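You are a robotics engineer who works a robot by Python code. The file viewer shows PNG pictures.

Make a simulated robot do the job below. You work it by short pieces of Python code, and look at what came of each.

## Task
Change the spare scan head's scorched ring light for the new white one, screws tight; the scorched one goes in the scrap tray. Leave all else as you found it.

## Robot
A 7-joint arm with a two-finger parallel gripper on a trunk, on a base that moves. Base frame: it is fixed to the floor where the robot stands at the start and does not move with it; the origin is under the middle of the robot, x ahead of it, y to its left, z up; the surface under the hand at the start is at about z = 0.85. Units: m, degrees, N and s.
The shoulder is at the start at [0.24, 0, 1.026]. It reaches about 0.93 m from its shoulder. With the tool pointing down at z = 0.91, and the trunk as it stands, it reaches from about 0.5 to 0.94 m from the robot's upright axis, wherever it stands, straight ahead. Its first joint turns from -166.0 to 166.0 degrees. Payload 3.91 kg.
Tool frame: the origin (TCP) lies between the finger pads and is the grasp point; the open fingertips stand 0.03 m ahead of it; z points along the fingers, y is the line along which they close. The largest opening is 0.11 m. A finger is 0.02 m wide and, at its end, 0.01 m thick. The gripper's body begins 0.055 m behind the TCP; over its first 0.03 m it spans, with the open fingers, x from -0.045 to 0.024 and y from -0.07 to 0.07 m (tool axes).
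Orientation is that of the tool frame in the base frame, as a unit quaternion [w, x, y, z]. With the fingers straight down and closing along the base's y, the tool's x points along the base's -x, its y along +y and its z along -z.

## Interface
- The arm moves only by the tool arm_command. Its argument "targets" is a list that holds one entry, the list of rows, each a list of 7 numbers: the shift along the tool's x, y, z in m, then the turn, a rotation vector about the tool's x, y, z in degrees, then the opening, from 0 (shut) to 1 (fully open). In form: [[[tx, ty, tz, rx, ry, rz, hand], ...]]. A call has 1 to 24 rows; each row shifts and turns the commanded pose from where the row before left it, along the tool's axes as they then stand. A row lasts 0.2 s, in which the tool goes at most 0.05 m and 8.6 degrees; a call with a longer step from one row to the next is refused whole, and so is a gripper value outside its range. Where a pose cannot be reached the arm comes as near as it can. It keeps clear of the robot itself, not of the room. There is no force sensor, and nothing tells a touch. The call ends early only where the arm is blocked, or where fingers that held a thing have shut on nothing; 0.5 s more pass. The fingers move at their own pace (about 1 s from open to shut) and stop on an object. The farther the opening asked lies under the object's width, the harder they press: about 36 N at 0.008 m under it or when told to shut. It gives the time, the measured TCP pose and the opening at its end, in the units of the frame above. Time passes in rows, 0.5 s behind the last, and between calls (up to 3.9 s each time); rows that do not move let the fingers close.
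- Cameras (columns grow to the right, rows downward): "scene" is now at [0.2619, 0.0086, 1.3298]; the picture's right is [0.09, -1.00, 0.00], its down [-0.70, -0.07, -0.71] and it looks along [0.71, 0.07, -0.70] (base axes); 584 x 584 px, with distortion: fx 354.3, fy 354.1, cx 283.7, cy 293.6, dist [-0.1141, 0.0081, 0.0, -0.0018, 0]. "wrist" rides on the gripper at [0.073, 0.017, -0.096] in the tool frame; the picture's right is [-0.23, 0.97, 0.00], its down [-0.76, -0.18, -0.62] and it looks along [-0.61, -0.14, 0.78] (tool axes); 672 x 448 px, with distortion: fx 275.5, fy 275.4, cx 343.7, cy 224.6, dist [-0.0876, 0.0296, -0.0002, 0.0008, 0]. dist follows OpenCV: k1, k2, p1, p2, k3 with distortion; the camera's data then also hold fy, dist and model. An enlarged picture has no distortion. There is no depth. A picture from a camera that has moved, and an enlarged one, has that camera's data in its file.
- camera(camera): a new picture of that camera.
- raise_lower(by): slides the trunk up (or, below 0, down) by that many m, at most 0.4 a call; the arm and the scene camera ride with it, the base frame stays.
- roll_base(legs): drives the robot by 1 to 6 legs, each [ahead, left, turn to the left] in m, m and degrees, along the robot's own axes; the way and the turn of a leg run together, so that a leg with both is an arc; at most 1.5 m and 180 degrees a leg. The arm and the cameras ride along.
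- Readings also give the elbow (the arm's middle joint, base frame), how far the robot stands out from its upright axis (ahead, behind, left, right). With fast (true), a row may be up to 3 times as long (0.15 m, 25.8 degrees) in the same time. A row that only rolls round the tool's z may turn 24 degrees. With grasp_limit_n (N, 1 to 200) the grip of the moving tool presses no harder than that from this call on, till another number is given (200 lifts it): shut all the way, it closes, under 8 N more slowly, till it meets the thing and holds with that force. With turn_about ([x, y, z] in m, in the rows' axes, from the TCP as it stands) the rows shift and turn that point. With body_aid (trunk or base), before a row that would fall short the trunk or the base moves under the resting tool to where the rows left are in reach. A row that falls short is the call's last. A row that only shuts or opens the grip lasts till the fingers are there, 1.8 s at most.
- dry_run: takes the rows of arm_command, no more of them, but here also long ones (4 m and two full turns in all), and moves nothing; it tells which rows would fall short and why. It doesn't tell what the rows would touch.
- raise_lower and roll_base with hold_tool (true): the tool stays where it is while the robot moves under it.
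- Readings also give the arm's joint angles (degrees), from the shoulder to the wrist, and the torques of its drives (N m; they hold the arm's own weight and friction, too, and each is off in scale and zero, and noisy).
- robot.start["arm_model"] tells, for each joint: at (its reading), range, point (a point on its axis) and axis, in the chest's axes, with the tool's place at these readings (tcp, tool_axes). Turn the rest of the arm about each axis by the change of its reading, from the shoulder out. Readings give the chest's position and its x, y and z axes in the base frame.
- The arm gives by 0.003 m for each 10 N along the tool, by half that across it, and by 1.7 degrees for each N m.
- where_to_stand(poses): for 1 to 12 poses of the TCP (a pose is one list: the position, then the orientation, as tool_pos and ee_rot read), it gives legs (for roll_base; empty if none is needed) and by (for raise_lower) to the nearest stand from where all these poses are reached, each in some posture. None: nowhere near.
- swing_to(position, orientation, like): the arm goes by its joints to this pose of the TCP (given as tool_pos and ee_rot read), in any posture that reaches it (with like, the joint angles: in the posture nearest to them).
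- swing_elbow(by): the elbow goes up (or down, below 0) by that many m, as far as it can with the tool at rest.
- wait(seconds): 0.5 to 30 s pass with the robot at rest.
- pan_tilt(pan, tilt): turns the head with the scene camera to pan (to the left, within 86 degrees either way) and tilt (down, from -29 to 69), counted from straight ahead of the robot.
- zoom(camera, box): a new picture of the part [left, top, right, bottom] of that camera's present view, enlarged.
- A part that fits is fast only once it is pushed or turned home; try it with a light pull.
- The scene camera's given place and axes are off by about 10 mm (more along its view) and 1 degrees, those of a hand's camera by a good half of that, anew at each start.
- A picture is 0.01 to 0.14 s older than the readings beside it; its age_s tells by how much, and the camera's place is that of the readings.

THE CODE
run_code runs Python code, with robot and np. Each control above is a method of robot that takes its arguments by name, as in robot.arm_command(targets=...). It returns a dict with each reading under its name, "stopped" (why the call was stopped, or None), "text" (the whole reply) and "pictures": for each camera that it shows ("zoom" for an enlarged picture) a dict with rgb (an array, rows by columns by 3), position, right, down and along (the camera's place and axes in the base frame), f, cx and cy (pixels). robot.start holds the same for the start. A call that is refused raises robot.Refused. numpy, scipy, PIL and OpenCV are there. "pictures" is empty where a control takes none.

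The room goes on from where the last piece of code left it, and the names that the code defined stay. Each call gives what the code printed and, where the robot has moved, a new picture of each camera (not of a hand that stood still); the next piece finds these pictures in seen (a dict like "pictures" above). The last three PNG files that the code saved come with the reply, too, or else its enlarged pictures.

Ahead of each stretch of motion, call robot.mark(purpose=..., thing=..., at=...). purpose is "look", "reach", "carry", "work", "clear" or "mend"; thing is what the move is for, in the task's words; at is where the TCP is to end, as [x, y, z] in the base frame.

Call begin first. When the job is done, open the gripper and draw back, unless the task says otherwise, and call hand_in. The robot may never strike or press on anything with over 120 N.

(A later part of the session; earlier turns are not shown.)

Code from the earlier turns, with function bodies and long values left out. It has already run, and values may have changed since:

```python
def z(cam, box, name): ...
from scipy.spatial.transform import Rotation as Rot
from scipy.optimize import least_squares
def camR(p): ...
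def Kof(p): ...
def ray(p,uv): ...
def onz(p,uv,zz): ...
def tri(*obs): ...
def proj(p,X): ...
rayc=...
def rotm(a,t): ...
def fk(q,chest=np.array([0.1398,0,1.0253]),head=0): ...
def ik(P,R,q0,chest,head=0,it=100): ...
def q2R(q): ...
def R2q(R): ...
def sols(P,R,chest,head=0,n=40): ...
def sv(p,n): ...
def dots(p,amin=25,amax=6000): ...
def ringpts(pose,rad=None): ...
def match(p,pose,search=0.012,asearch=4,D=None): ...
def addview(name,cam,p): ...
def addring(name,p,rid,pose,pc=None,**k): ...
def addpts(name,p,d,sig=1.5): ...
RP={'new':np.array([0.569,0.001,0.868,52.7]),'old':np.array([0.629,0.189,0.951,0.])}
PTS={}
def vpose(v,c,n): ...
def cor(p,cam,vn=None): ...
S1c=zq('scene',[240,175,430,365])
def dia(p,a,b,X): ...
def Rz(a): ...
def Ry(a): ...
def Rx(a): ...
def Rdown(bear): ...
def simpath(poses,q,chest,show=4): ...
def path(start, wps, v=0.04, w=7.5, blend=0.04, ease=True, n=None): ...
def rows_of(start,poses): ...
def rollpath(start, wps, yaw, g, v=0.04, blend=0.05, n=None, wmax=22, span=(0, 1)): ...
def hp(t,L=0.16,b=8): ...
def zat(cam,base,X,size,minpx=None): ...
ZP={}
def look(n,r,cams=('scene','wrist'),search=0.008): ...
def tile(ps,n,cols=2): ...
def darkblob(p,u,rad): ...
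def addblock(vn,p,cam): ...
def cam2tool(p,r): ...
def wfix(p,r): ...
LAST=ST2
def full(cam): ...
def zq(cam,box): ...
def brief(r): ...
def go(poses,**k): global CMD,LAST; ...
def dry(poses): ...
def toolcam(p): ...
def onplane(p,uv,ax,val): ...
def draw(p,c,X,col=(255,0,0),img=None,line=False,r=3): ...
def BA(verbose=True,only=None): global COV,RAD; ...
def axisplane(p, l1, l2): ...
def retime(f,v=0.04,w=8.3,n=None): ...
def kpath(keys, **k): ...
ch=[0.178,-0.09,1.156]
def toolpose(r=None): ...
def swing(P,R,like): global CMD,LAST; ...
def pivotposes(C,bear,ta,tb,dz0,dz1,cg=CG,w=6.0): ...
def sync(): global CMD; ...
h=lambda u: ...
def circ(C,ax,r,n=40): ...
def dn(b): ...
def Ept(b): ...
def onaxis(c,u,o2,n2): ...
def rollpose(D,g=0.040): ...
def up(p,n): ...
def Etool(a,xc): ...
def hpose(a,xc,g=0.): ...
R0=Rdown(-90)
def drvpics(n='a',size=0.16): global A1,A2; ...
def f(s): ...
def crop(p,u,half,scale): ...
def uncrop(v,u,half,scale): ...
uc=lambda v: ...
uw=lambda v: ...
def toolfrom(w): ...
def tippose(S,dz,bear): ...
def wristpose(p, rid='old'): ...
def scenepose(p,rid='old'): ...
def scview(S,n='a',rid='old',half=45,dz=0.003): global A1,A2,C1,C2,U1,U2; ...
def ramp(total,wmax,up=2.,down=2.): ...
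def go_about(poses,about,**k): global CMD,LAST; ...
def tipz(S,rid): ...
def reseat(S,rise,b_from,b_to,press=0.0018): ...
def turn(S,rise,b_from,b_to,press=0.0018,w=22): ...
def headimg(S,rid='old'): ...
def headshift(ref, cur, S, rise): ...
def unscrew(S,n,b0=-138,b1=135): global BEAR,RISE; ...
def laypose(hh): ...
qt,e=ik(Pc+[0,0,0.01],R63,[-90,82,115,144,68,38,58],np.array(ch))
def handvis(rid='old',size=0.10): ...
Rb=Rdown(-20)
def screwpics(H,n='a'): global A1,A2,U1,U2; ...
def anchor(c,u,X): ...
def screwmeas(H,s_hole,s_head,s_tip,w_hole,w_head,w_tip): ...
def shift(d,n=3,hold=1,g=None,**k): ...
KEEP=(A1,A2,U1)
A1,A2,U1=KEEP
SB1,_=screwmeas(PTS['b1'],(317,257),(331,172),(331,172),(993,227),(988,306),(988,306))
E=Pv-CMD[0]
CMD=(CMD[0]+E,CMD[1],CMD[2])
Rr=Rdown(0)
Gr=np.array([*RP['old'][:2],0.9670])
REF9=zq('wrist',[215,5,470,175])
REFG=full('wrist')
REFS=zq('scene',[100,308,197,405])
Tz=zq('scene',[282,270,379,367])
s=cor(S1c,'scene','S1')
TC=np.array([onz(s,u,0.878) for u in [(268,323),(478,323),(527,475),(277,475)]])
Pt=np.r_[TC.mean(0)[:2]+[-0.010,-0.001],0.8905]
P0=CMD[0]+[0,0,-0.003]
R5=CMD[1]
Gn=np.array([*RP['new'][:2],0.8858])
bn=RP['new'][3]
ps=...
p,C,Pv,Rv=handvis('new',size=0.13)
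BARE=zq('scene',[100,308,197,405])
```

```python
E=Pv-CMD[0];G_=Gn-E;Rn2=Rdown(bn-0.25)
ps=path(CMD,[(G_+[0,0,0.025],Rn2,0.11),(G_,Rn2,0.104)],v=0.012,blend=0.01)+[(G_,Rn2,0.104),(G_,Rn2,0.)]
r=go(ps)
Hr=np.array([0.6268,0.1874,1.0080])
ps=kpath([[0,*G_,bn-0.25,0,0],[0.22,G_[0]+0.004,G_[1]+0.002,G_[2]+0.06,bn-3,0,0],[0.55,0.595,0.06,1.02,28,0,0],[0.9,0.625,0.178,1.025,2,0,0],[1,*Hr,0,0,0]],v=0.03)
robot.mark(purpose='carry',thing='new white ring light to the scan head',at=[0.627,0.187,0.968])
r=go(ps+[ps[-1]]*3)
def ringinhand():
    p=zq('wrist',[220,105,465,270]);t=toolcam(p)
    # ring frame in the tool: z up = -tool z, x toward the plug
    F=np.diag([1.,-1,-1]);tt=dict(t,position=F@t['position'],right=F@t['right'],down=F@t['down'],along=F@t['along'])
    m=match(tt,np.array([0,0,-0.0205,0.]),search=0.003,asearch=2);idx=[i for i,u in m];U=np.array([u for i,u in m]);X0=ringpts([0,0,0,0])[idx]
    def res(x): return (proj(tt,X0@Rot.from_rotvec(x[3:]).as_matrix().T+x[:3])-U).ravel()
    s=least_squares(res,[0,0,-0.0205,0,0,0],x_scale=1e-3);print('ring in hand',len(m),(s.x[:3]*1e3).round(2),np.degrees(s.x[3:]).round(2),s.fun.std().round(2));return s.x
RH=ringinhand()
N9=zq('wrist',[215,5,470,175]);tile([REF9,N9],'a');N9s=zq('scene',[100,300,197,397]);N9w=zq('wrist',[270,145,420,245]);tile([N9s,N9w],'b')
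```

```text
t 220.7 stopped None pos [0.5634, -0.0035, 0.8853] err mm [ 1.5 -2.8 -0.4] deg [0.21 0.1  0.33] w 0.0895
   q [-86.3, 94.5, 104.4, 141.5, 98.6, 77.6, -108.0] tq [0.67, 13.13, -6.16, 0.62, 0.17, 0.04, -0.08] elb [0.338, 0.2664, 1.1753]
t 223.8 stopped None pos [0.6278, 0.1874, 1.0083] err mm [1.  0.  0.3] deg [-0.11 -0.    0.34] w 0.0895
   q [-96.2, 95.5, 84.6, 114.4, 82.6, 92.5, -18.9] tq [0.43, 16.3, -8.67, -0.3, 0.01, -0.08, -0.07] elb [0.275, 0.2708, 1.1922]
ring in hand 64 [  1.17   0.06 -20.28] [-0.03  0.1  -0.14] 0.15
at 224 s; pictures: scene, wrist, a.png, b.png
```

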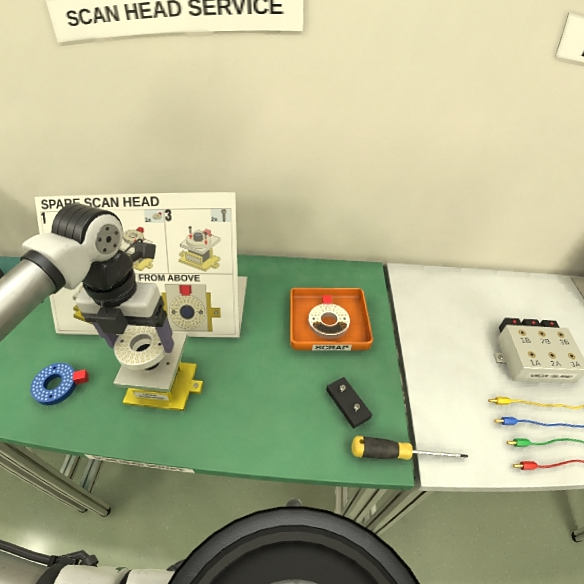

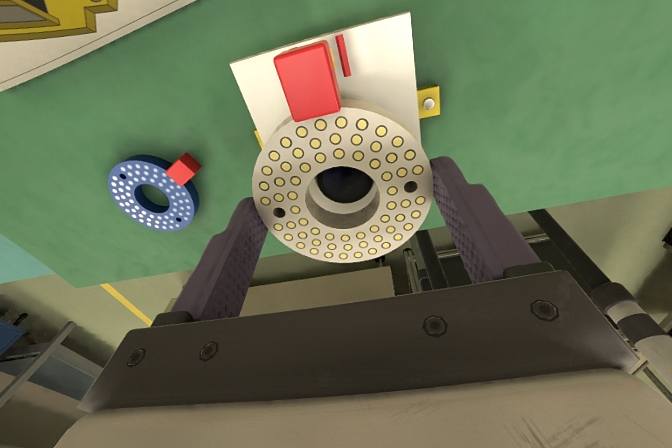

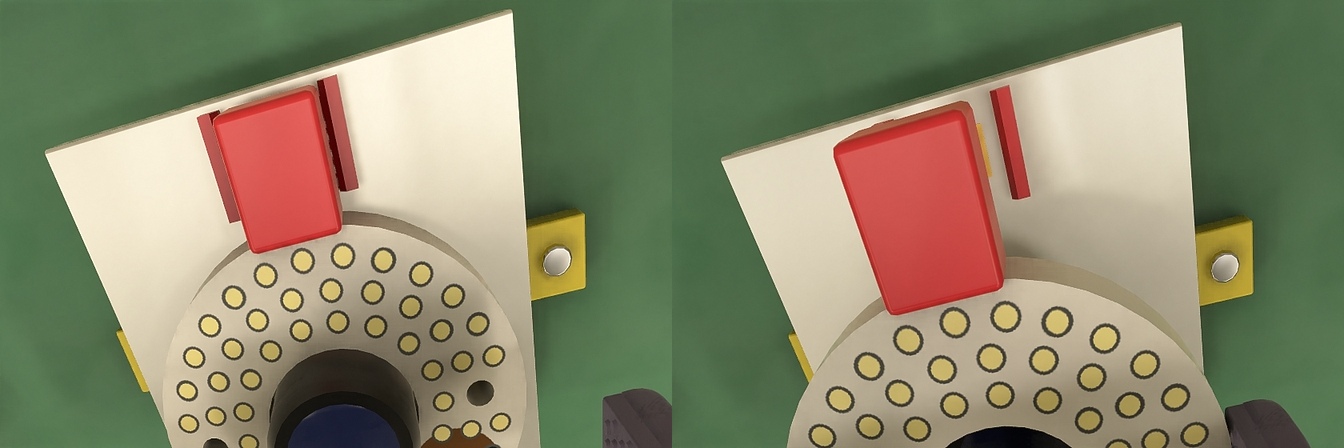

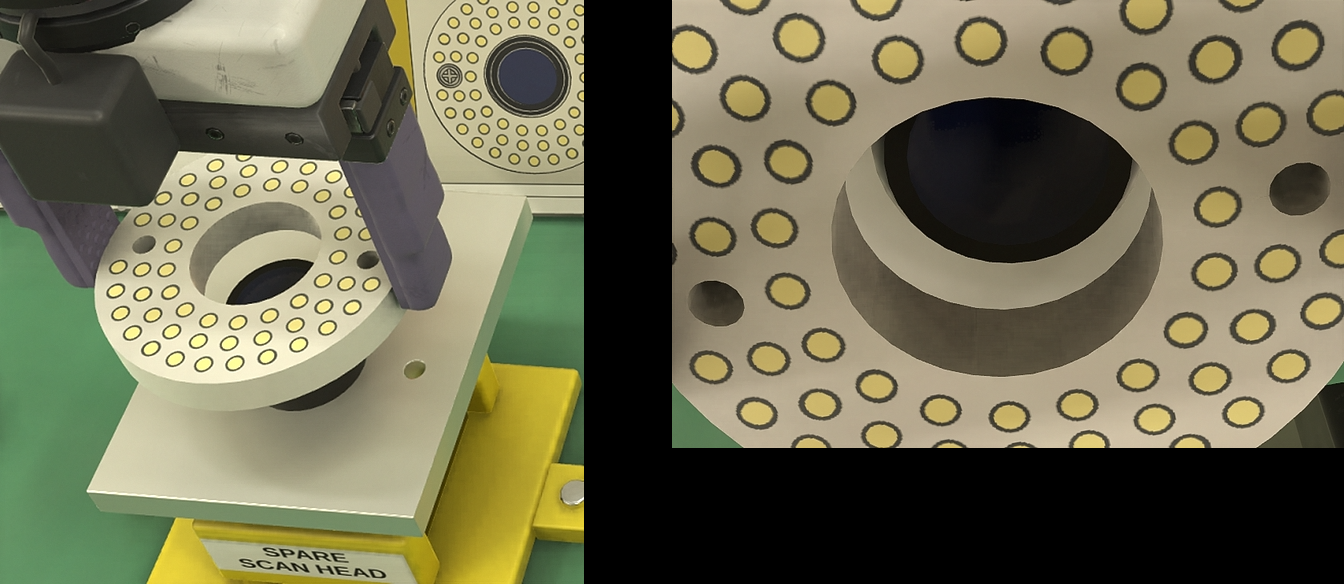

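```python
from scipy.ndimage import map_coordinates,gaussian_filter1d
ZPL=0.9337
def edgepts(p,c,A,B,n=25,rng=12):
    im=p['rgb'][...,0].astype(float);X=np.linspace(A,B,n);U=proj(c,X);t=U[-1]-U[0];t/=np.linalg.norm(t);nn=np.array([-t[1],t[0]]);out=[]
    s=np.arange(-rng,rng+.01,0.25)
    for u in U:
        q=u+s[:,None]*nn
        if q.min()<1 or q[:,0].max()>im.shape[1]-2 or q[:,1].max()>im.shape[0]-2: continue
        g=np.abs(gaussian_filter1d(map_coordinates(im,[q[:,1],q[:,0]],order=1),3,order=1));k=g.argmax()
        if g[k]>2: out.append(q[k])
    return np.array(out).reshape(-1,2)
EDG={'L':([0.66,0.2378,ZPL],[0.69,0.2378,ZPL]),'R':([0.66,0.136,ZPL],[0.69,0.136,ZPL]),'F1':([0.6945,0.14,ZPL],[0.6945,0.165,ZPL]),'F2':([0.6945,0.218,ZPL],[0.6945,0.234,ZPL])}
C9,n=wristpose(REF9);print(n,C9['corr'])
EM={}
for k,(A,B) in EDG.items():
    X=np.array([onz(C9,u,ZPL) for u in edgepts(REF9,C9,np.array(A),np.array(B))]);m=X.mean(0);d=np.linalg.svd(X-m)[2][0];EM[k]=(m,d);print(k,len(X),m,d,np.abs(np.cross(X-m,d)).max())
def platepose(p):
    c=cor(p,'wrist');obs=[(k,np.array([rayc(p,u) for u in edgepts(p,c,np.array(A),np.array(B))])) for k,(A,B) in EDG.items()];R0_=camR(c)
    def res(x):
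        o=c['position']+x[:3];R=R0_@Rot.from_rotvec(x[3:]).as_matrix();out=[x[:3]/0.0006,x[3:]/0.0012]
        for k,d in obs:
            if not len(d): continue
            d=d@R.T;X=o+d*((ZPL-o[2])/d[:,2])[:,None];m,t=EM[k];out.append(np.cross(X-m,t)[:,2]/0.0001)
        return np.concatenate(out)
    s=least_squares(res,np.zeros(6),x_scale=1e-3,loss='soft_l1');x=s.x;R=R0_@Rot.from_rotvec(x[3:]).as_matrix()
    c.update(position=c['position']+x[:3],right=R[:,0],down=R[:,1],along=R[:,2]);print('edges',[len(d) for k,d in obs],'rms',s.fun.std().round(2),'corr',(x*1e3).round(2));return c
def ringoff():
    global RH
    p=zq('wrist',[190,0,490,200]);c=platepose(p);Pv,Rv=toolfrom(c);RH=ringinhand();F=np.diag([1.,-1,-1])
    X=Pv+Rv@F@RH[:3];Rg_=Rv@F@Rot.from_rotvec(RH[3:]).as_matrix();e=X-RP['old'][:3];a=np.degrees(Rot.from_matrix(Rg_@Rz(-RP['old'][3])).as_rotvec())
    print('ring off seat mm',(e*1e3).round(2),'deg',a.round(2));return e,a
e,a=ringoff()
cs=cor(N9s,'scene');m=match(cs,np.r_[RP['old'][:3]+e,0.],search=0.003,asearch=1)
print('scene says',np.median(np.array([onz(cs,u,RP['old'][2]+e[2]) for i,u in m])-ringpts(RP['old'])[[i for i,u in m]],axis=0),'plate hole',onz(cs,(414.5,369.5),ZPL))
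```

```text
32 [-0.0005  0.0009 -0.0006 -0.0005  0.0027 -0.003 ]
L 25 [0.6751 0.2367 0.9337] [ 1.     0.004 -0.   ] 5.714383725698151e-05
R 25 [0.6753 0.1374 0.9337] [1.    0.005 0.   ] 4.5121419080553846e-05
code83:17: RuntimeWarning: Mean of empty slice.
  X=np.array([onz(C9,u,ZPL) for u in edgepts(REF9,C9,np.array(A),np.array(B))]);m=X.mean(0);d=np.linalg.svd(X-m)[2][0];EM[k]=(m,d);print(k,len(X),m,d,np.abs(np.cross(X-m,d)).max())
numpy/_core/_methods.py:144: RuntimeWarning: invalid value encountered in scalar divide
  ret = ret.dtype.type(ret / rcount)
Traceback (most recent call last):
  File "code83", line 17, in <module>
    X=np.array([onz(C9,u,ZPL) for u in edgepts(REF9,C9,np.array(A),np.array(B))]);m=X.mean(0);d=np.linalg.svd(X-m)[2][0];EM[k]=(m,d);print(k,len(X),m,d,np.abs(np.cross(X-m,d)).max())
                                                                                                ~~~~~~~~~~~~~^^^^^
numpy.linalg.LinAlgError: 1-dimensional array given. Array must be at least two-dimensional
at 224 s; pictures: none, as the robot has not moved
```

```python
print([onz(C9,u,ZPL) for u in ((512,13),(46,154),(512,9))])
xf=onz(C9,(512,10),ZPL)[0]
EDG['F1']=([xf,0.141,ZPL],[xf,0.165,ZPL]);EDG['F2']=([xf,0.22,ZPL],[xf,0.234,ZPL])
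for k,(A,B) in EDG.items():
    X=np.array([onz(C9,u,ZPL) for u in edgepts(REF9,C9,np.array(A),np.array(B))]);m=X.mean(0);d=np.linalg.svd(X-m)[2][0];EM[k]=(m,d);print(k,len(X),m,d,np.abs(np.cross(X-m,d)).max())
def platepose(p):
    c=cor(p,'wrist');obs=[(k,np.array([rayc(p,u) for u in edgepts(p,c,np.array(A),np.array(B))])) for k,(A,B) in EDG.items()];R0_=camR(c)
    def res(x):
        o=c['position']+x[:3];R=R0_@Rot.from_rotvec(x[3:]).as_matrix();out=[x[:3]/0.0006,x[3:]/0.0012]
        for k,d in obs:
            if not len(d): continue
            d=d@R.T;X=o+d*((ZPL-o[2])/d[:,2])[:,None];m,t=EM[k];out.append(np.cross(X-m,t)[:,2]/0.0001)
        return np.concatenate(out)
    s=least_squares(res,np.zeros(6),x_scale=1e-3,loss='soft_l1');x=s.x;R=R0_@Rot.from_rotvec(x[3:]).as_matrix()
    c.update(position=c['position']+x[:3],right=R[:,0],down=R[:,1],along=R[:,2]);print('edges',[len(d) for k,d in obs],'rms',s.fun.std().round(2),'corr',(x*1e3).round(2));return c
def ringoff():
    global RH
    p=zq('wrist',[190,0,490,200]);c=platepose(p);Pv,Rv=toolfrom(c);RH=ringinhand();F=np.diag([1.,-1,-1])
    X=Pv+Rv@F@RH[:3];Rg_=Rv@F@Rot.from_rotvec(RH[3:]).as_matrix();e=X-RP['old'][:3];a=np.degrees(Rot.from_matrix(Rg_@Rz(-RP['old'][3])).as_rotvec())
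    print('ring off seat mm',(e*1e3).round(2),'deg',a.round(2));return e,a
e,a=ringoff()
cs=cor(N9s,'scene');m=match(cs,np.r_[RP['old'][:3]+e,0.],search=0.003,asearch=1)
print('scene says',np.median(np.array([onz(cs,u,RP['old'][2]+e[2]) for i,u in m])-ringpts(RP['old'])[[i for i,u in m]],axis=0),'plate hole',onz(cs,(414.5,369.5),ZPL))
```

```text
[array([0.6965, 0.1375, 0.9337]), array([0.6961, 0.2365, 0.9337]), array([0.6971, 0.1374, 0.9337])]
L 25 [0.6751 0.2367 0.9337] [ 1.     0.004 -0.   ] 5.714383725698151e-05
R 25 [0.6753 0.1374 0.9337] [1.    0.005 0.   ] 4.5121419080553846e-05
F1 25 [0.6966 0.1529 0.9337] [ 0.0044 -1.     -0.    ] 3.190562533405411e-05
F2 25 [0.6962 0.2271 0.9337] [-0.0042  1.      0.    ] 2.7673200801512043e-05
edges [25, 25, 25, 25] rms 0.28 corr [-0.21  0.27  0.18 -0.27  0.7  -2.49]
ring in hand 64 [  1.17   0.06 -20.27] [-0.03  0.09 -0.14] 0.15
ring off seat mm [ 1.79  0.7  40.8 ] deg [-0.09  0.09  0.31]
scene says [0.0017 0.0011 0.0408] plate hole [0.6264 0.1526 0.9337]
at 224 s; pictures: 366_zoom.png, 367_zoom.png
```

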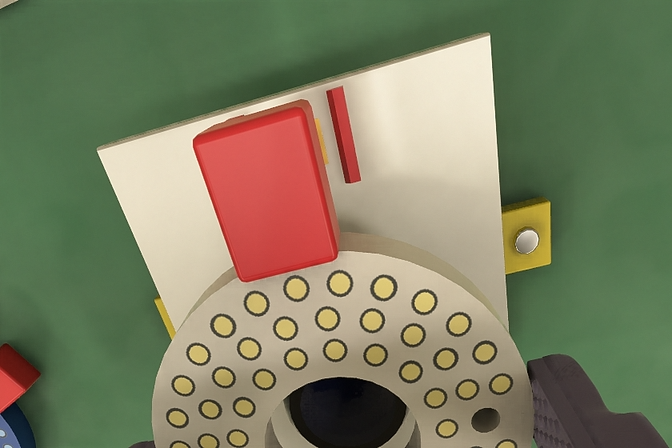

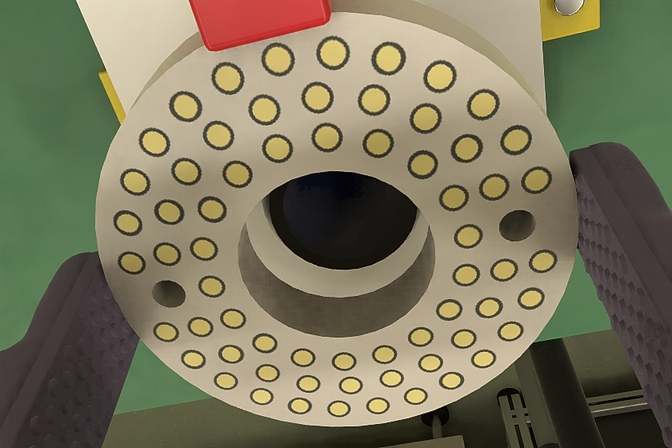

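```python
P0=CMD[0].copy();d=np.array([-0.0020,-0.0007,0])
r=go([(P0+d+[0,0,dz],Rr,0.) for dz in (-0.002,-0.005,-0.008,-0.011,-0.014,-0.014)])
e,a=ringoff();sv(zq('scene',[100,300,197,397]),'a')
```

```text
t 225.1 stopped None pos [0.6261, 0.1876, 0.9948] err mm [1.3 0.9 0.8] deg [-0.11 -0.    0.34] w 0.0895
   q [-96.5, 94.6, 86.1, 115.1, 84.0, 91.5, -19.2] tq [-0.01, 15.81, -8.62, -0.56, 0.16, -0.11, -0.03] elb [0.276, 0.271, 1.187]
edges [25, 25, 25, 25] rms 1.97 corr [ 0.03 -0.51  0.41 -0.01  2.52 -2.34]
ring in hand 64 [  1.18   0.06 -20.28] [-0.04  0.09 -0.14] 0.15
ring off seat mm [ 0.31 -0.13 27.51] deg [-0.18  0.09  0.37]
at 225 s; pictures: scene, wrist, a.png
```

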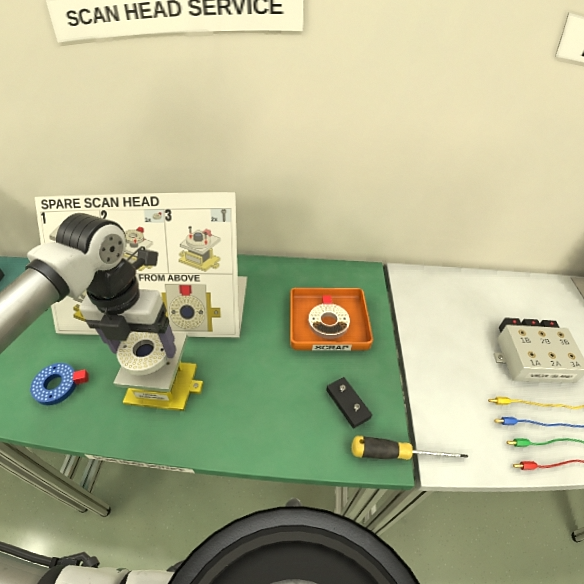

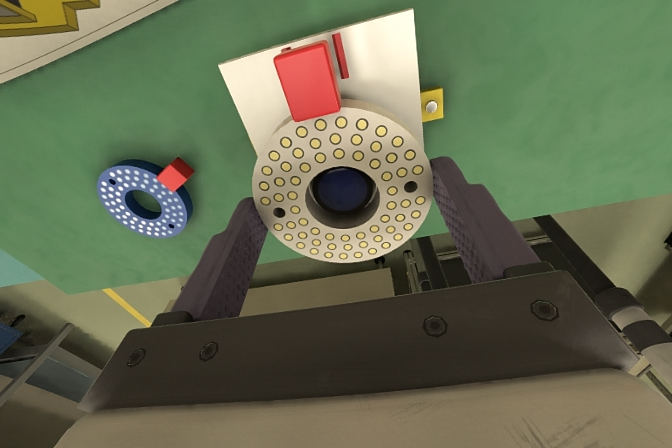

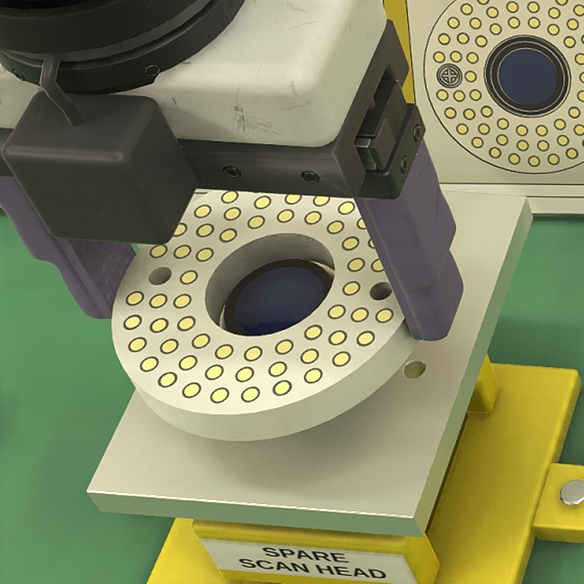

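```python
P0=CMD[0].copy();d=np.array([-0.0003,0,0])
r=go([(P0+d+[0,0,dz],Rr,0.) for dz in (-0.004,-0.009,-0.014,-0.019,-0.023,-0.0255,-0.0255)])
def edgepts(p,c,A,B,n=25,rng=12):
    im=p['rgb'][...,0].astype(float);X=np.linspace(A,B,n);U=proj(c,X);t=U[-1]-U[0];t/=np.linalg.norm(t);nn=np.array([-t[1],t[0]]);out=[]
    s=np.arange(-rng,rng+.01,0.25)
    for u in U:
        q=u+s[:,None]*nn
        if q.min()<1 or q[:,0].max()>im.shape[1]-2 or q[:,1].max()>im.shape[0]-2: continue
        g=np.abs(gaussian_filter1d(map_coordinates(im,[q[:,1],q[:,0]],order=1),3,order=1));k=g.argmax()
        if g[k]>2: out.append(q[k])
    return np.array(out).reshape(-1,2)
e,a=ringoff()
def ring_vs_plate(p,dz=0.):
    # ring pose relative to the plate's near and side edges, from the scene camera
    c=cor(p,'scene');pose=RP['old']+[0,0,dz,0];m=match(c,pose,search=0.003,asearch=2)
    X=np.array([onz(c,u,pose[2]) for i,u in m])[:,:2];M=ringpts([0,0,0,0])[[i for i,u in m]][:,:2]
    s=least_squares(lambda x:(M@Rz(x[2])[:2,:2].T+x[:2]-X).ravel()*1e4,[*pose[:2],0],loss='soft_l1').x
    L=np.array([onz(c,u,ZPL) for u in edgepts(p,c,np.array([0.58,0.2368,ZPL]),np.array([0.605,0.2368,ZPL]),rng=7)])
    N=np.array([onz(c,u,ZPL) for u in edgepts(p,c,np.array([0.5765,0.145,ZPL]),np.array([0.5765,0.23,ZPL]),rng=7)])
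    k=np.polyfit(N[:,1]-0.187,N[:,0],1)
    out=np.array([(s[0]-k[1])*1e3,(s[1]-np.median(L[:,1]))*1e3,s[2]]);print('dots',len(m),'ring from near edge, left edge (mm), yaw',out.round(2),'edge yaw',round(-np.degrees(k[0]),2));return out
for n_ in ('S4old','S7old','S9old'): ring_vs_plate(ZP[n_])
ring_vs_plate(REFS)
Ns=zq('scene',[100,308,197,405]);ring_vs_plate(Ns,e[2]);tile([Ns,zq('wrist',[240,10,420,130])],'a')
```

```text
t 226.6 stopped None pos [0.6262, 0.187, 0.9684] err mm [ 1.7  0.3 -0.1] deg [-0.11 -0.    0.34] w 0.0895
   q [-96.6, 92.9, 89.0, 115.5, 86.7, 89.6, -19.3] tq [0.31, 15.9, -8.71, 0.33, 0.18, -0.12, -0.07] elb [0.2738, 0.2717, 1.1744]
edges [25, 25, 25, 25] rms 0.81 corr [-0.62  0.01  1.   -0.38  1.16 -3.06]
ring in hand 53 [  1.2    0.05 -20.24] [-0.05  0.06 -0.14] 0.16
ring off seat mm [-0.21 -0.02  1.77] deg [-0.11  0.07  0.36]
dots 34 ring from near edge, left edge (mm), yaw [ 50.4  -49.43   0.04] edge yaw 0.03
dots 28 ring from near edge, left edge (mm), yaw [ 50.44 -49.45   0.03] edge yaw 0.05
dots 32 ring from near edge, left edge (mm), yaw [ 50.21 -49.34  -0.2 ] edge yaw 0.05
dots 16 ring from near edge, left edge (mm), yaw [ 50.29 -49.81  -0.17] edge yaw 0.01
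dots 39 ring from near edge, left edge (mm), yaw [ 49.83 -49.53   0.27] edge yaw 0.04
at 227 s; pictures: scene, wrist, a.png
```

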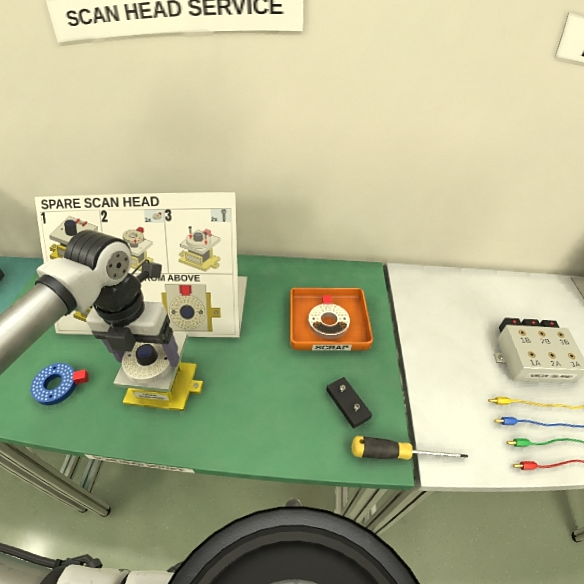

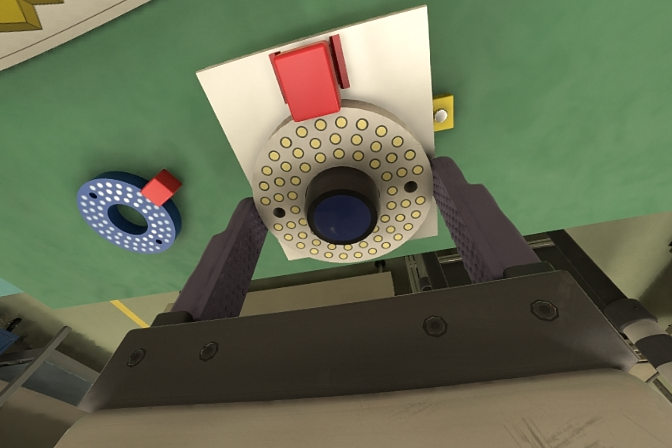

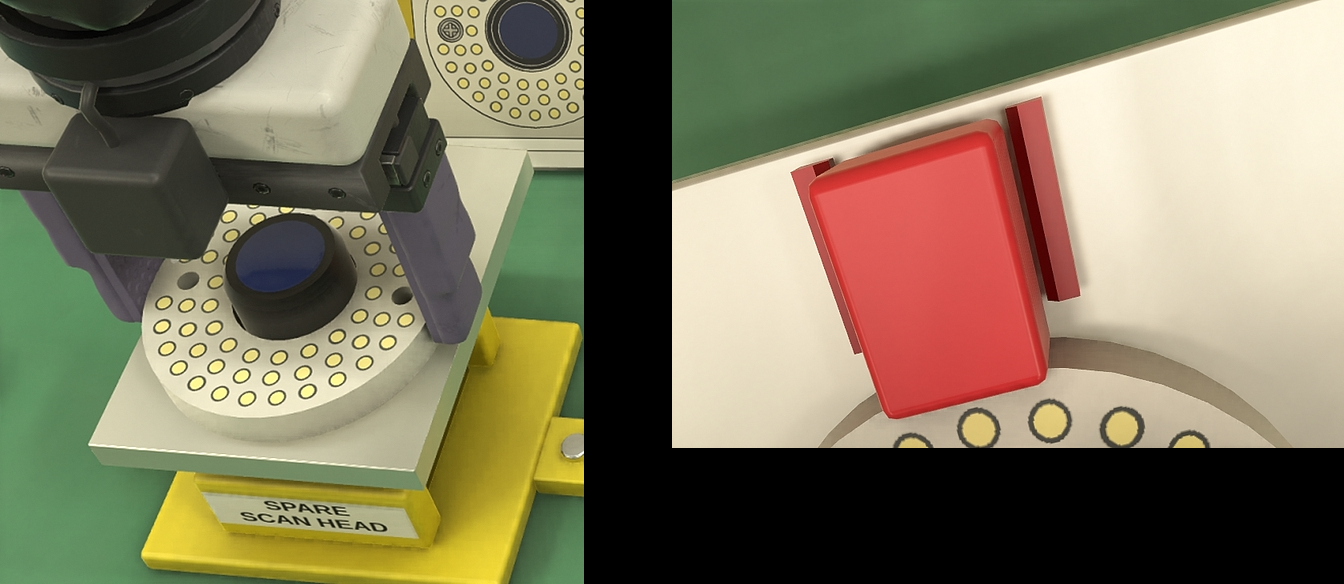

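```python
P0=CMD[0].copy();Rr2=Rdown(-0.2)
r=go([(P0+[0.0004,0,dz],Rr2,0.) for dz in (-0.0003,-0.0012,-0.0024,-0.0034,-0.0034)])
e,a=ringoff();Ns=zq('scene',[100,308,197,405]);ring_vs_plate(Ns);sv(Ns,'a')
```

```text
t 227.7 stopped None pos [0.6257, 0.1869, 0.9677] err mm [0.8 0.2 2.6] deg [ 0.11 -0.    0.54] w 0.0895
   q [-96.5, 92.9, 89.2, 115.7, 87.1, 89.5, -19.5] tq [0.38, 13.6, -6.13, -0.28, -0.03, -0.2, 0.1] elb [0.2732, 0.2711, 1.1749]
edges [25, 25, 25, 25] rms 0.44 corr [-0.   -0.43  0.11 -0.27  3.05 -1.93]
ring in hand 49 [  1.19   0.05 -20.23] [-0.01  0.05 -0.14] 0.18
ring off seat mm [-0.16 -0.75  0.18] deg [0.04 0.08 0.37]
dots 36 ring from near edge, left edge (mm), yaw [ 50.06 -50.26   0.18] edge yaw 0.06
at 228 s; pictures: scene, wrist, a.png
```

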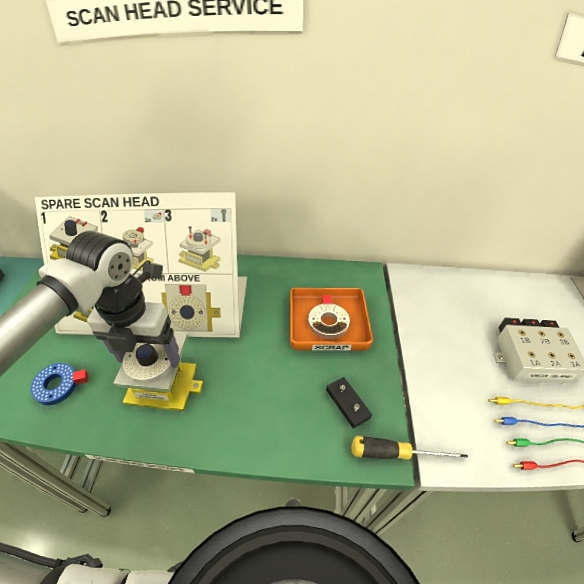

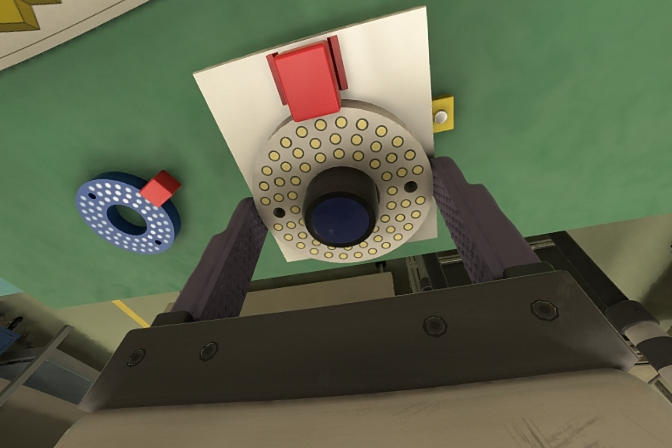

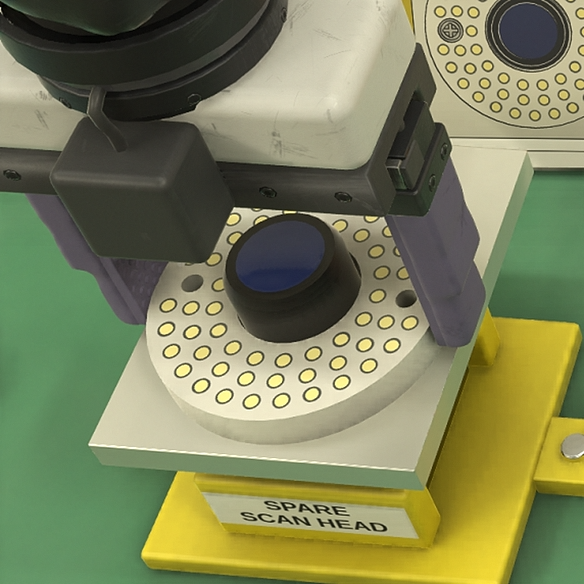

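```python
P0=CMD[0].copy()
r=go([(P0+[0.0004,0.0009,0.001],Rr2,0.)]*3)
Ns=zq('scene',[100,308,197,405]);ring_vs_plate(Ns);e,a=ringoff();sv(Ns,'a')
```

```text
t 228.4 stopped None pos [0.6256, 0.1868, 0.9674] err mm [ 0.3 -0.8  1.3] deg [ 0.11 -0.    0.54] w 0.0895
   q [-96.4, 92.9, 89.2, 115.4, 87.0, 89.5, -19.3] tq [-0.51, 14.38, -7.37, -0.48, -0.03, -0.21, 0.11] elb [0.2732, 0.2711, 1.1749]
dots 39 ring from near edge, left edge (mm), yaw [ 50.77 -49.15   0.19] edge yaw 0.04
edges [25, 25, 25, 25] rms 0.84 corr [ 0.65  0.27  0.3   0.16  0.62 -3.38]
ring in hand 48 [  1.18   0.04 -20.18] [ 0.06  0.04 -0.13] 0.17
ring off seat mm [0.52 0.18 0.09] deg [0.26 0.   0.35]
at 228 s; pictures: scene, wrist, a.png
```

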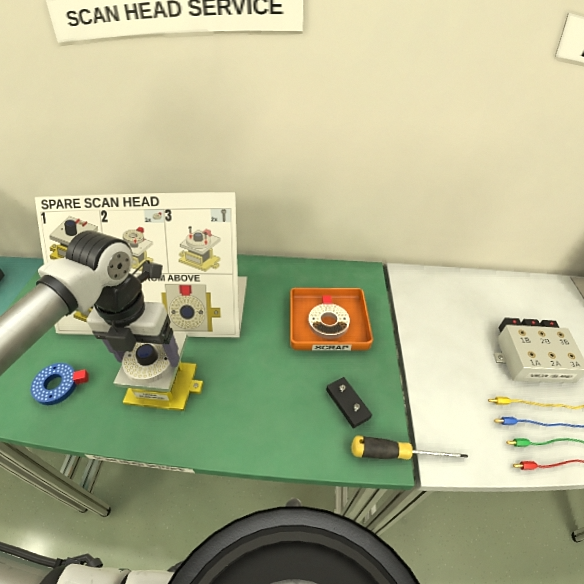

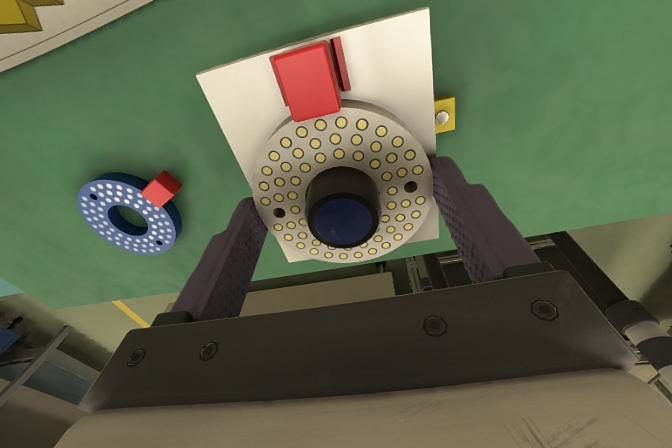

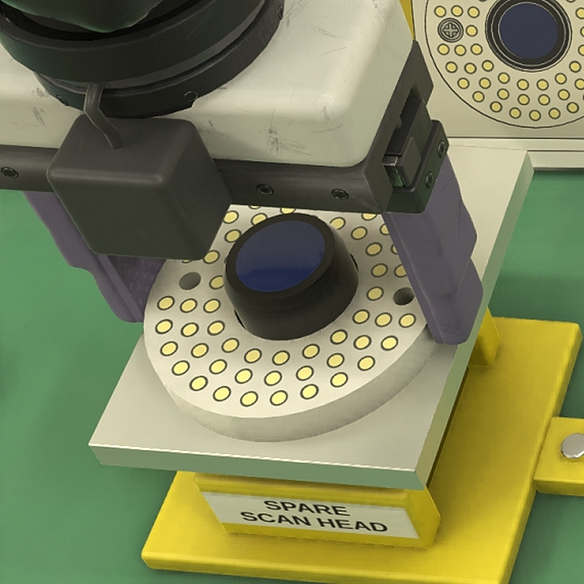

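```python
P0=CMD[0]+[-0.00025,-0.0002,0]
robot.mark(purpose='clear',thing='new white ring light',at=(P0+[0,0,0.05]).tolist())
r=go([(P0,Rr2,0.),(P0,Rr2,0.108)])
Ns=zq('scene',[100,308,197,405]);o=ring_vs_plate(Ns)
if abs(o[0]-50.42)<0.6 and abs(o[1]+49.44)<0.6:
    EB=np.array([0.0033,-0.001,0.0008]);Gb=SB1+[0,0,0.0228]
    ps=kpath([[0,*P0,-0.2,0,0.108],[0.14,P0[0],P0[1]-0.002,P0[2]+0.05,-0.5,0,0.108],[0.4,0.63,0.07,1.02,-8,0,0.06],[0.9,Gb[0]-0.003,Gb[1]+0.014,Gb[2]+0.045,-19,0,0.026],[1,*(Gb-EB+[0,0,0.02]),-20,0,0.024]],v=0.038)
    robot.mark(purpose='reach',thing='left screw in the block',at=Gb.tolist())
    r=go(ps+[ps[-1]],grasp_limit_n=16)
    STIP=np.array([0,0,0.047]);screwpics(PTS['b1'])
```

```text
t 229.5 stopped None pos [0.6261, 0.1871, 0.9671] err mm [ 1.  -0.3  1. ] deg [ 0.11 -0.    0.54] w 0.1087
   q [-96.5, 92.9, 89.3, 115.5, 87.1, 89.4, -19.4] tq [0.14, 15.69, -8.23, -0.1, 0.08, -0.03, -0.06] elb [0.2757, 0.2715, 1.1678]
dots 43 ring from near edge, left edge (mm), yaw [ 50.78 -49.13   0.21] edge yaw 0.04
t 232.8 stopped None pos [0.6344, -0.1615, 0.9233] err mm [ 0.5 -0.2 -0.4] deg [-0.09  0.13  0.19] w 0.0565
   q [-53.5, 93.9, 96.5, 131.0, 91.3, 82.6, -57.5] tq [-0.02, 12.95, -7.2, 0.49, -0.01, -0.12, 0.0] elb [0.5212, 0.1774, 1.177]
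crop centre [284. 284.]
at 233 s; pictures: scene, wrist, a.png
```

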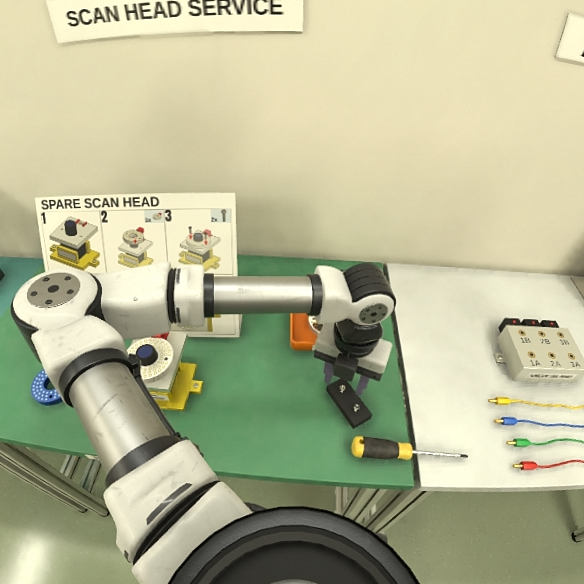

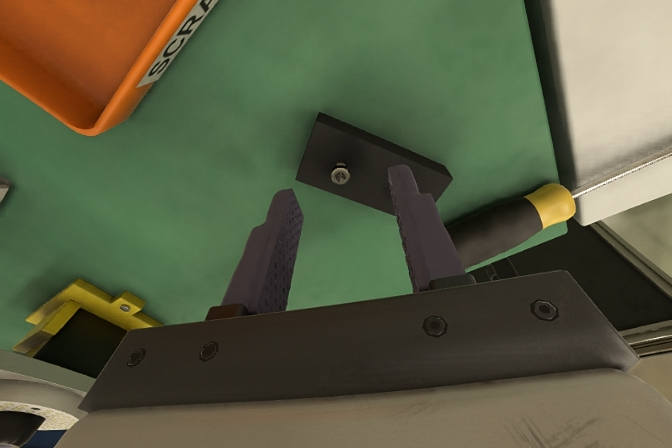

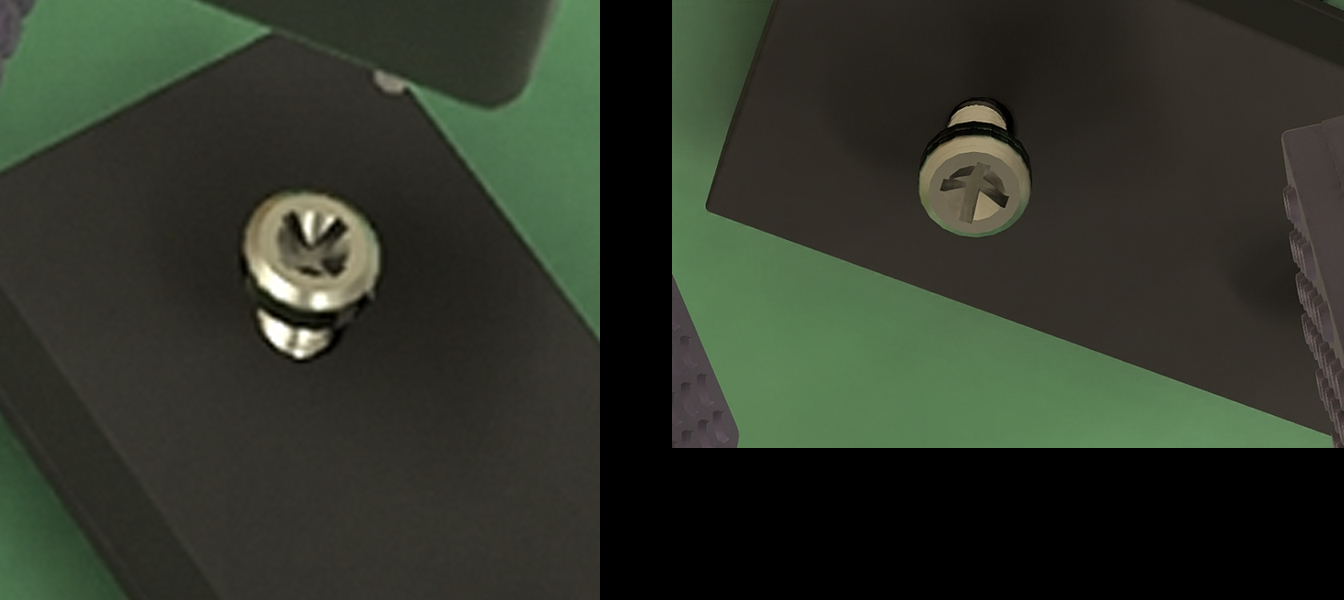

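```python
Hd,_=screwmeas(PTS['b1'],(303,323),(313,242),(313,242),(980,124),(976,193),(976,193))
w=anchor(cor(A2,'wrist'),(976-672,193),Hd);Pv,Rv=toolfrom(w);E=Pv-CMD[0];print(E)
G_=Hd+[0,0,0.0228]-E
ps=path(CMD,[(G_+[0,0,0.012],Rb,0.022),(G_,Rb,0.02)],v=0.006,blend=0.006)+[(G_,Rb,0.02),(G_,Rb,0.)]
r=go(ps)
robot.mark(purpose='carry',thing='left screw to the ring light',at=[0.627,0.221,0.98])
r=go([(G_+[0,0,dz],Rb,0.) for dz in (0.003,0.009,0.016,0.021)])
screwpics(PTS['b1'])
```

```text
shifts [0.3477 0.0415 0.1903] [-0.536  -0.5099  0.0713]
head [-0.2821  0.6169 13.238 ] tip [-0.2821  0.6169 13.238 ] 0.15 0.15 tool [ 0.0029 -0.0011  0.0417] [ 0.0029 -0.0011  0.0417]
[ 0.     -0.0006 -0.0003]
t 236.7 stopped None pos [0.6376, -0.162, 0.9055] err mm [ 0.8 -0.5  0.7] deg [-0.09  0.13  0.08] w 0.0098
   q [-52.9, 92.7, 99.0, 129.9, 93.6, 81.4, -57.1] tq [0.23, 13.52, -7.04, 0.67, 0.18, -0.03, -0.08] elb [0.527, 0.1764, 1.1653]
t 237.8 stopped None pos [0.6395, -0.1615, 0.9265] err mm [ 2.7 -0.   0.7] deg [-0.11  0.02  0.08] w 0.0098
   q [-53.3, 94.1, 96.2, 130.1, 90.8, 82.6, -56.7] tq [0.62, 14.2, -7.46, -0.01, 0.06, 0.03, -0.03] elb [0.5222, 0.1763, 1.1733]
crop centre [285. 285.]
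at 238 s; pictures: scene, wrist, a.png
```

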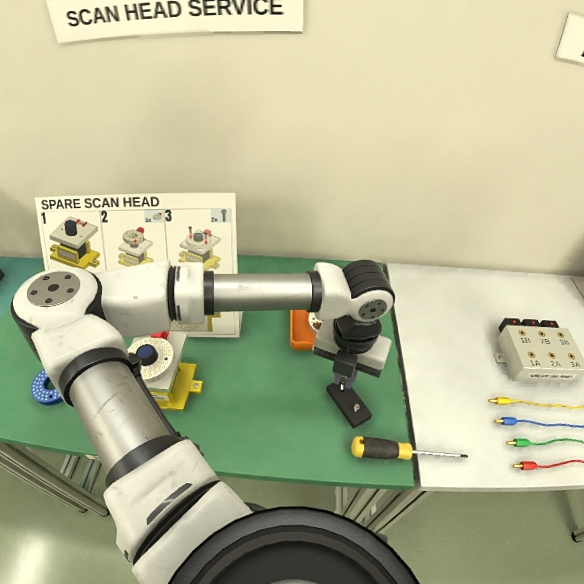

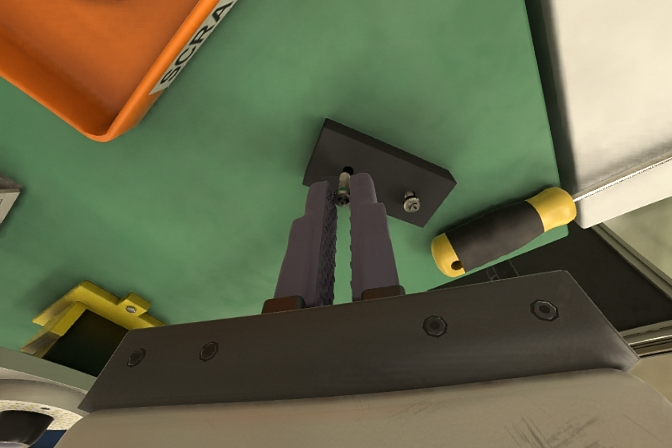

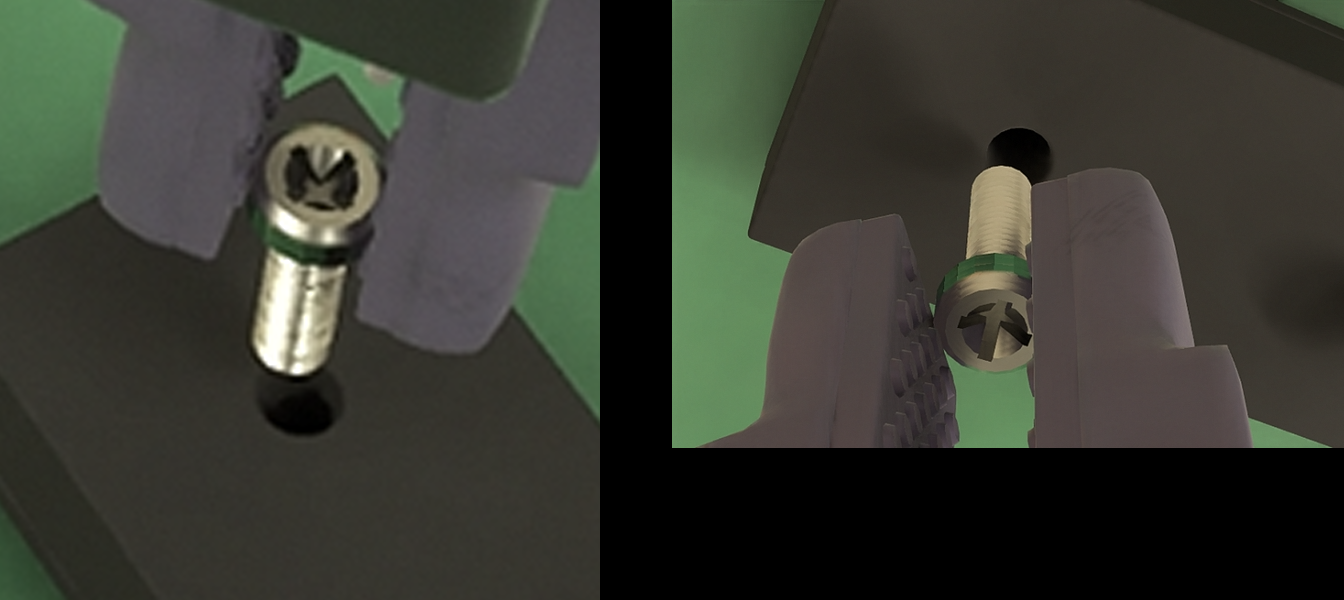

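```python
def inhand(H,w_hole,Hd,Tp):
    w=anchor(cor(A2,'wrist'),(w_hole[0]-672,w_hole[1]),H);Pv,Rv=toolfrom(w);return Rv.T@(Hd-Pv),Rv.T@(Tp-Pv)
Hd,Tp=screwmeas(PTS['b1'],(301,398),(323,174),(293,340),(1021,156),(995,330),(1001,192))
SHEAD,STIP=inhand(PTS['b1'],(1021,156),Hd,Tp)
RP['on']=RP['old']+[0.00036,0.00031,0,0.17]
def holepos(side): a=np.radians(RP['on'][3]+90*side);return RP['on'][:3]+0.034*np.array([np.cos(a),np.sin(a),0])
HL=holepos(1);HR=holepos(-1)
Hh=HL+[0,0,0.006]-R0@STIP-[0.0007,-0.0003,0.0004]
P0=CMD[0].copy()
ps=kpath([[0,*P0,-20,0,0],[0.1,P0[0],P0[1]+0.012,P0[2]+0.035,-23,0,0],[0.6,0.628,0.09,1.035,-75,0,0],[0.9,Hh[0],Hh[1]-0.003,1.03,-90,0,0],[1,*Hh,-90,0,0]],v=0.036)
print([(p[0]+p[1]@STIP).round(3).tolist() for p in ps[-6:]])
r=go(ps+[ps[-1]]*3)
def screwoff(H,n='a'):
    global A2
    p,C,Pv,Rv=handvis('on',size=0.11);e=Pv+Rv@STIP-H;print('tip off hole mm',(e*1e3).round(2),'head',((Pv+Rv@SHEAD-H)*1e3).round(2))
    A2=zq('wrist',[290,145,402,220]);tile([zq('scene',[100,308,197,405]),A2],n);return e
e=screwoff(HL)
```

```text
shifts [-0.0625  0.0807 -0.0459] [ 0.751   0.2342 -0.2635]
head [ 1.1527  2.1222 32.3903] tip [0.9466 1.6288 7.4348] 0.09 0.17 tool [-0.0021 -0.      0.0254] [-0.0021  0.0004  0.0504]
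[[0.627, 0.106, 0.985], [0.627, 0.139, 0.984], [0.627, 0.172, 0.983], [0.626, 0.206, 0.982], [0.626, 0.221, 0.966], [0.626, 0.222, 0.953]]
t 241.5 stopped None pos [0.6265, 0.2185, 1.0038] err mm [-0.4 -0.9  0.4] deg [0.24 0.08 0.32] w 0.0098
   q [-96.9, 92.4, 83.5, 110.6, 85.7, 95.4, 75.7] tq [-0.22, 16.76, -8.33, 0.02, 0.05, 0.01, -0.02] elb [0.2697, 0.2729, 1.1711]
dots 63 hand [0.6268 0.2194 1.0037] err mm [-0.1  -0.03  0.31] [0.27 0.14 0.25]
tip off hole mm [-0.94  0.5   5.93] head [-0.39  0.35 30.88]
at 242 s; pictures: scene, wrist, a.png
```

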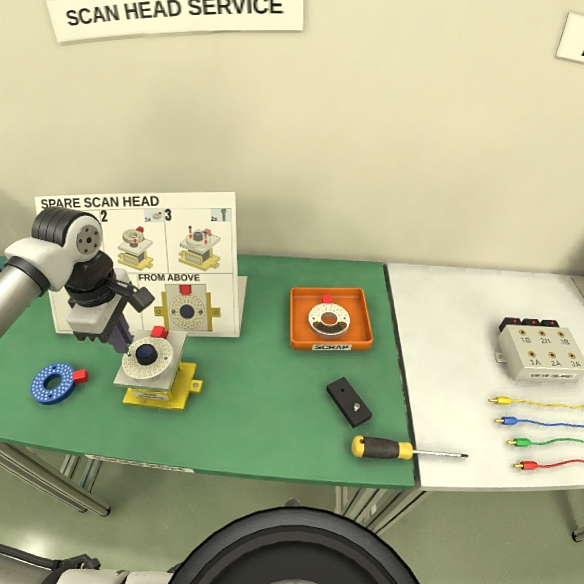

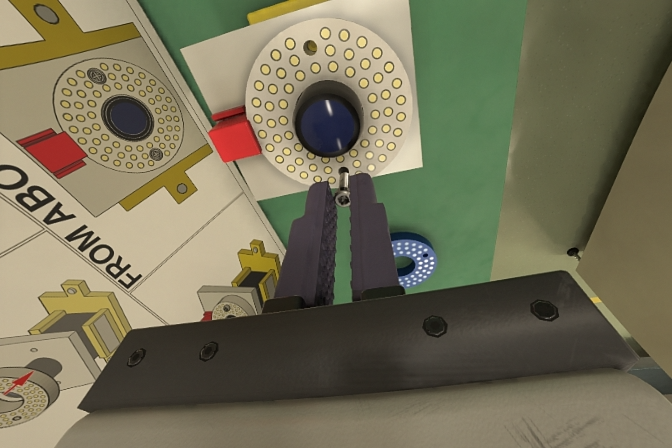

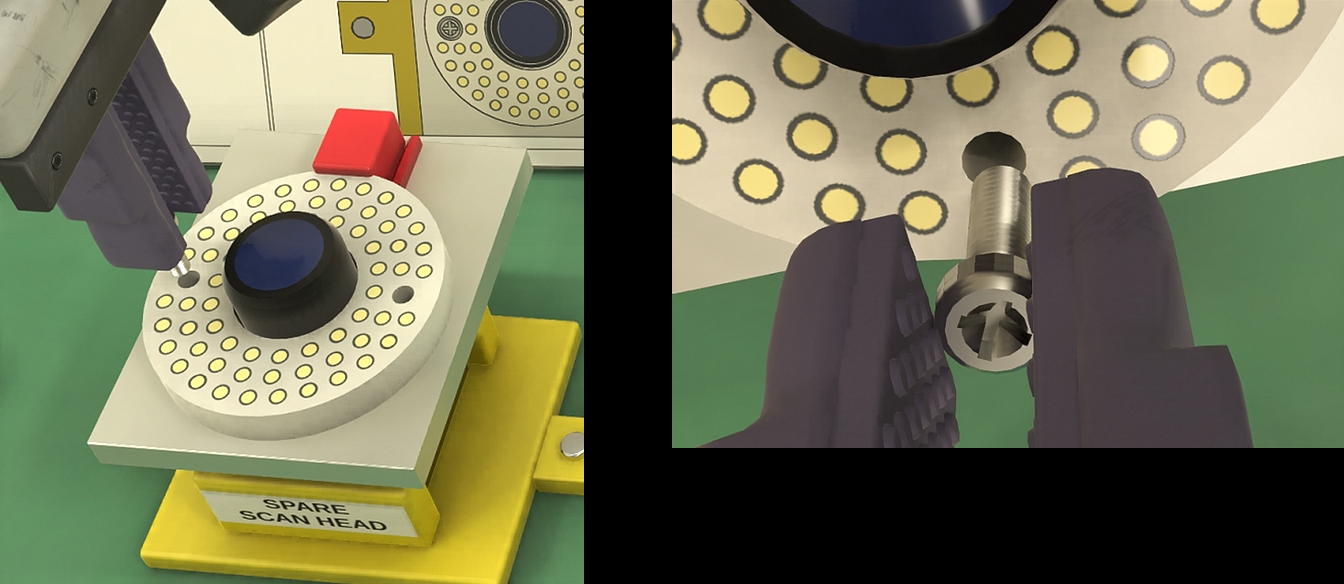

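```python
Sx=zq('scene',[100,308,197,405]);c=anchor(cor(Sx,'scene'),(188,279.5),HL);w=anchor(cor(A2,'wrist'),(994-672,157),HL)
X,e_=tri((c,(180,268)),(w,(1001-672,192)));print((X-HL)*1e3,e_)
i0=crop(Sx,(185,272),30,8)
shift([0.0008,-0.0005,-0.0052],3,hold=1);e=screwoff(HL)
tile([i0,crop(zq('scene',[100,308,197,405]),(185,272),30,8)],'b')
```

```text
[-0.7018  0.0237  7.2796] [0.00017818726158801897, 0.0001781872615879153]
t 242.5 stopped None pos [0.6286, 0.2171, 1.0012] err mm [ 0.9 -1.8  3. ] deg [0.24 0.08 0.32] w 0.0098
   q [-96.6, 92.2, 84.0, 110.6, 86.1, 95.0, 75.5] tq [0.26, 16.11, -7.88, -0.15, 0.08, -0.05, -0.04] elb [0.2702, 0.2708, 1.1723]
dots 61 hand [0.6282 0.2181 0.9996] err mm [ 0.51 -0.86  1.4 ] [0.24 0.16 0.28]
tip off hole mm [ 0.46 -0.85  1.81] head [ 1.02 -0.99 26.77]
at 243 s; pictures: scene, wrist, a.png, b.png
```

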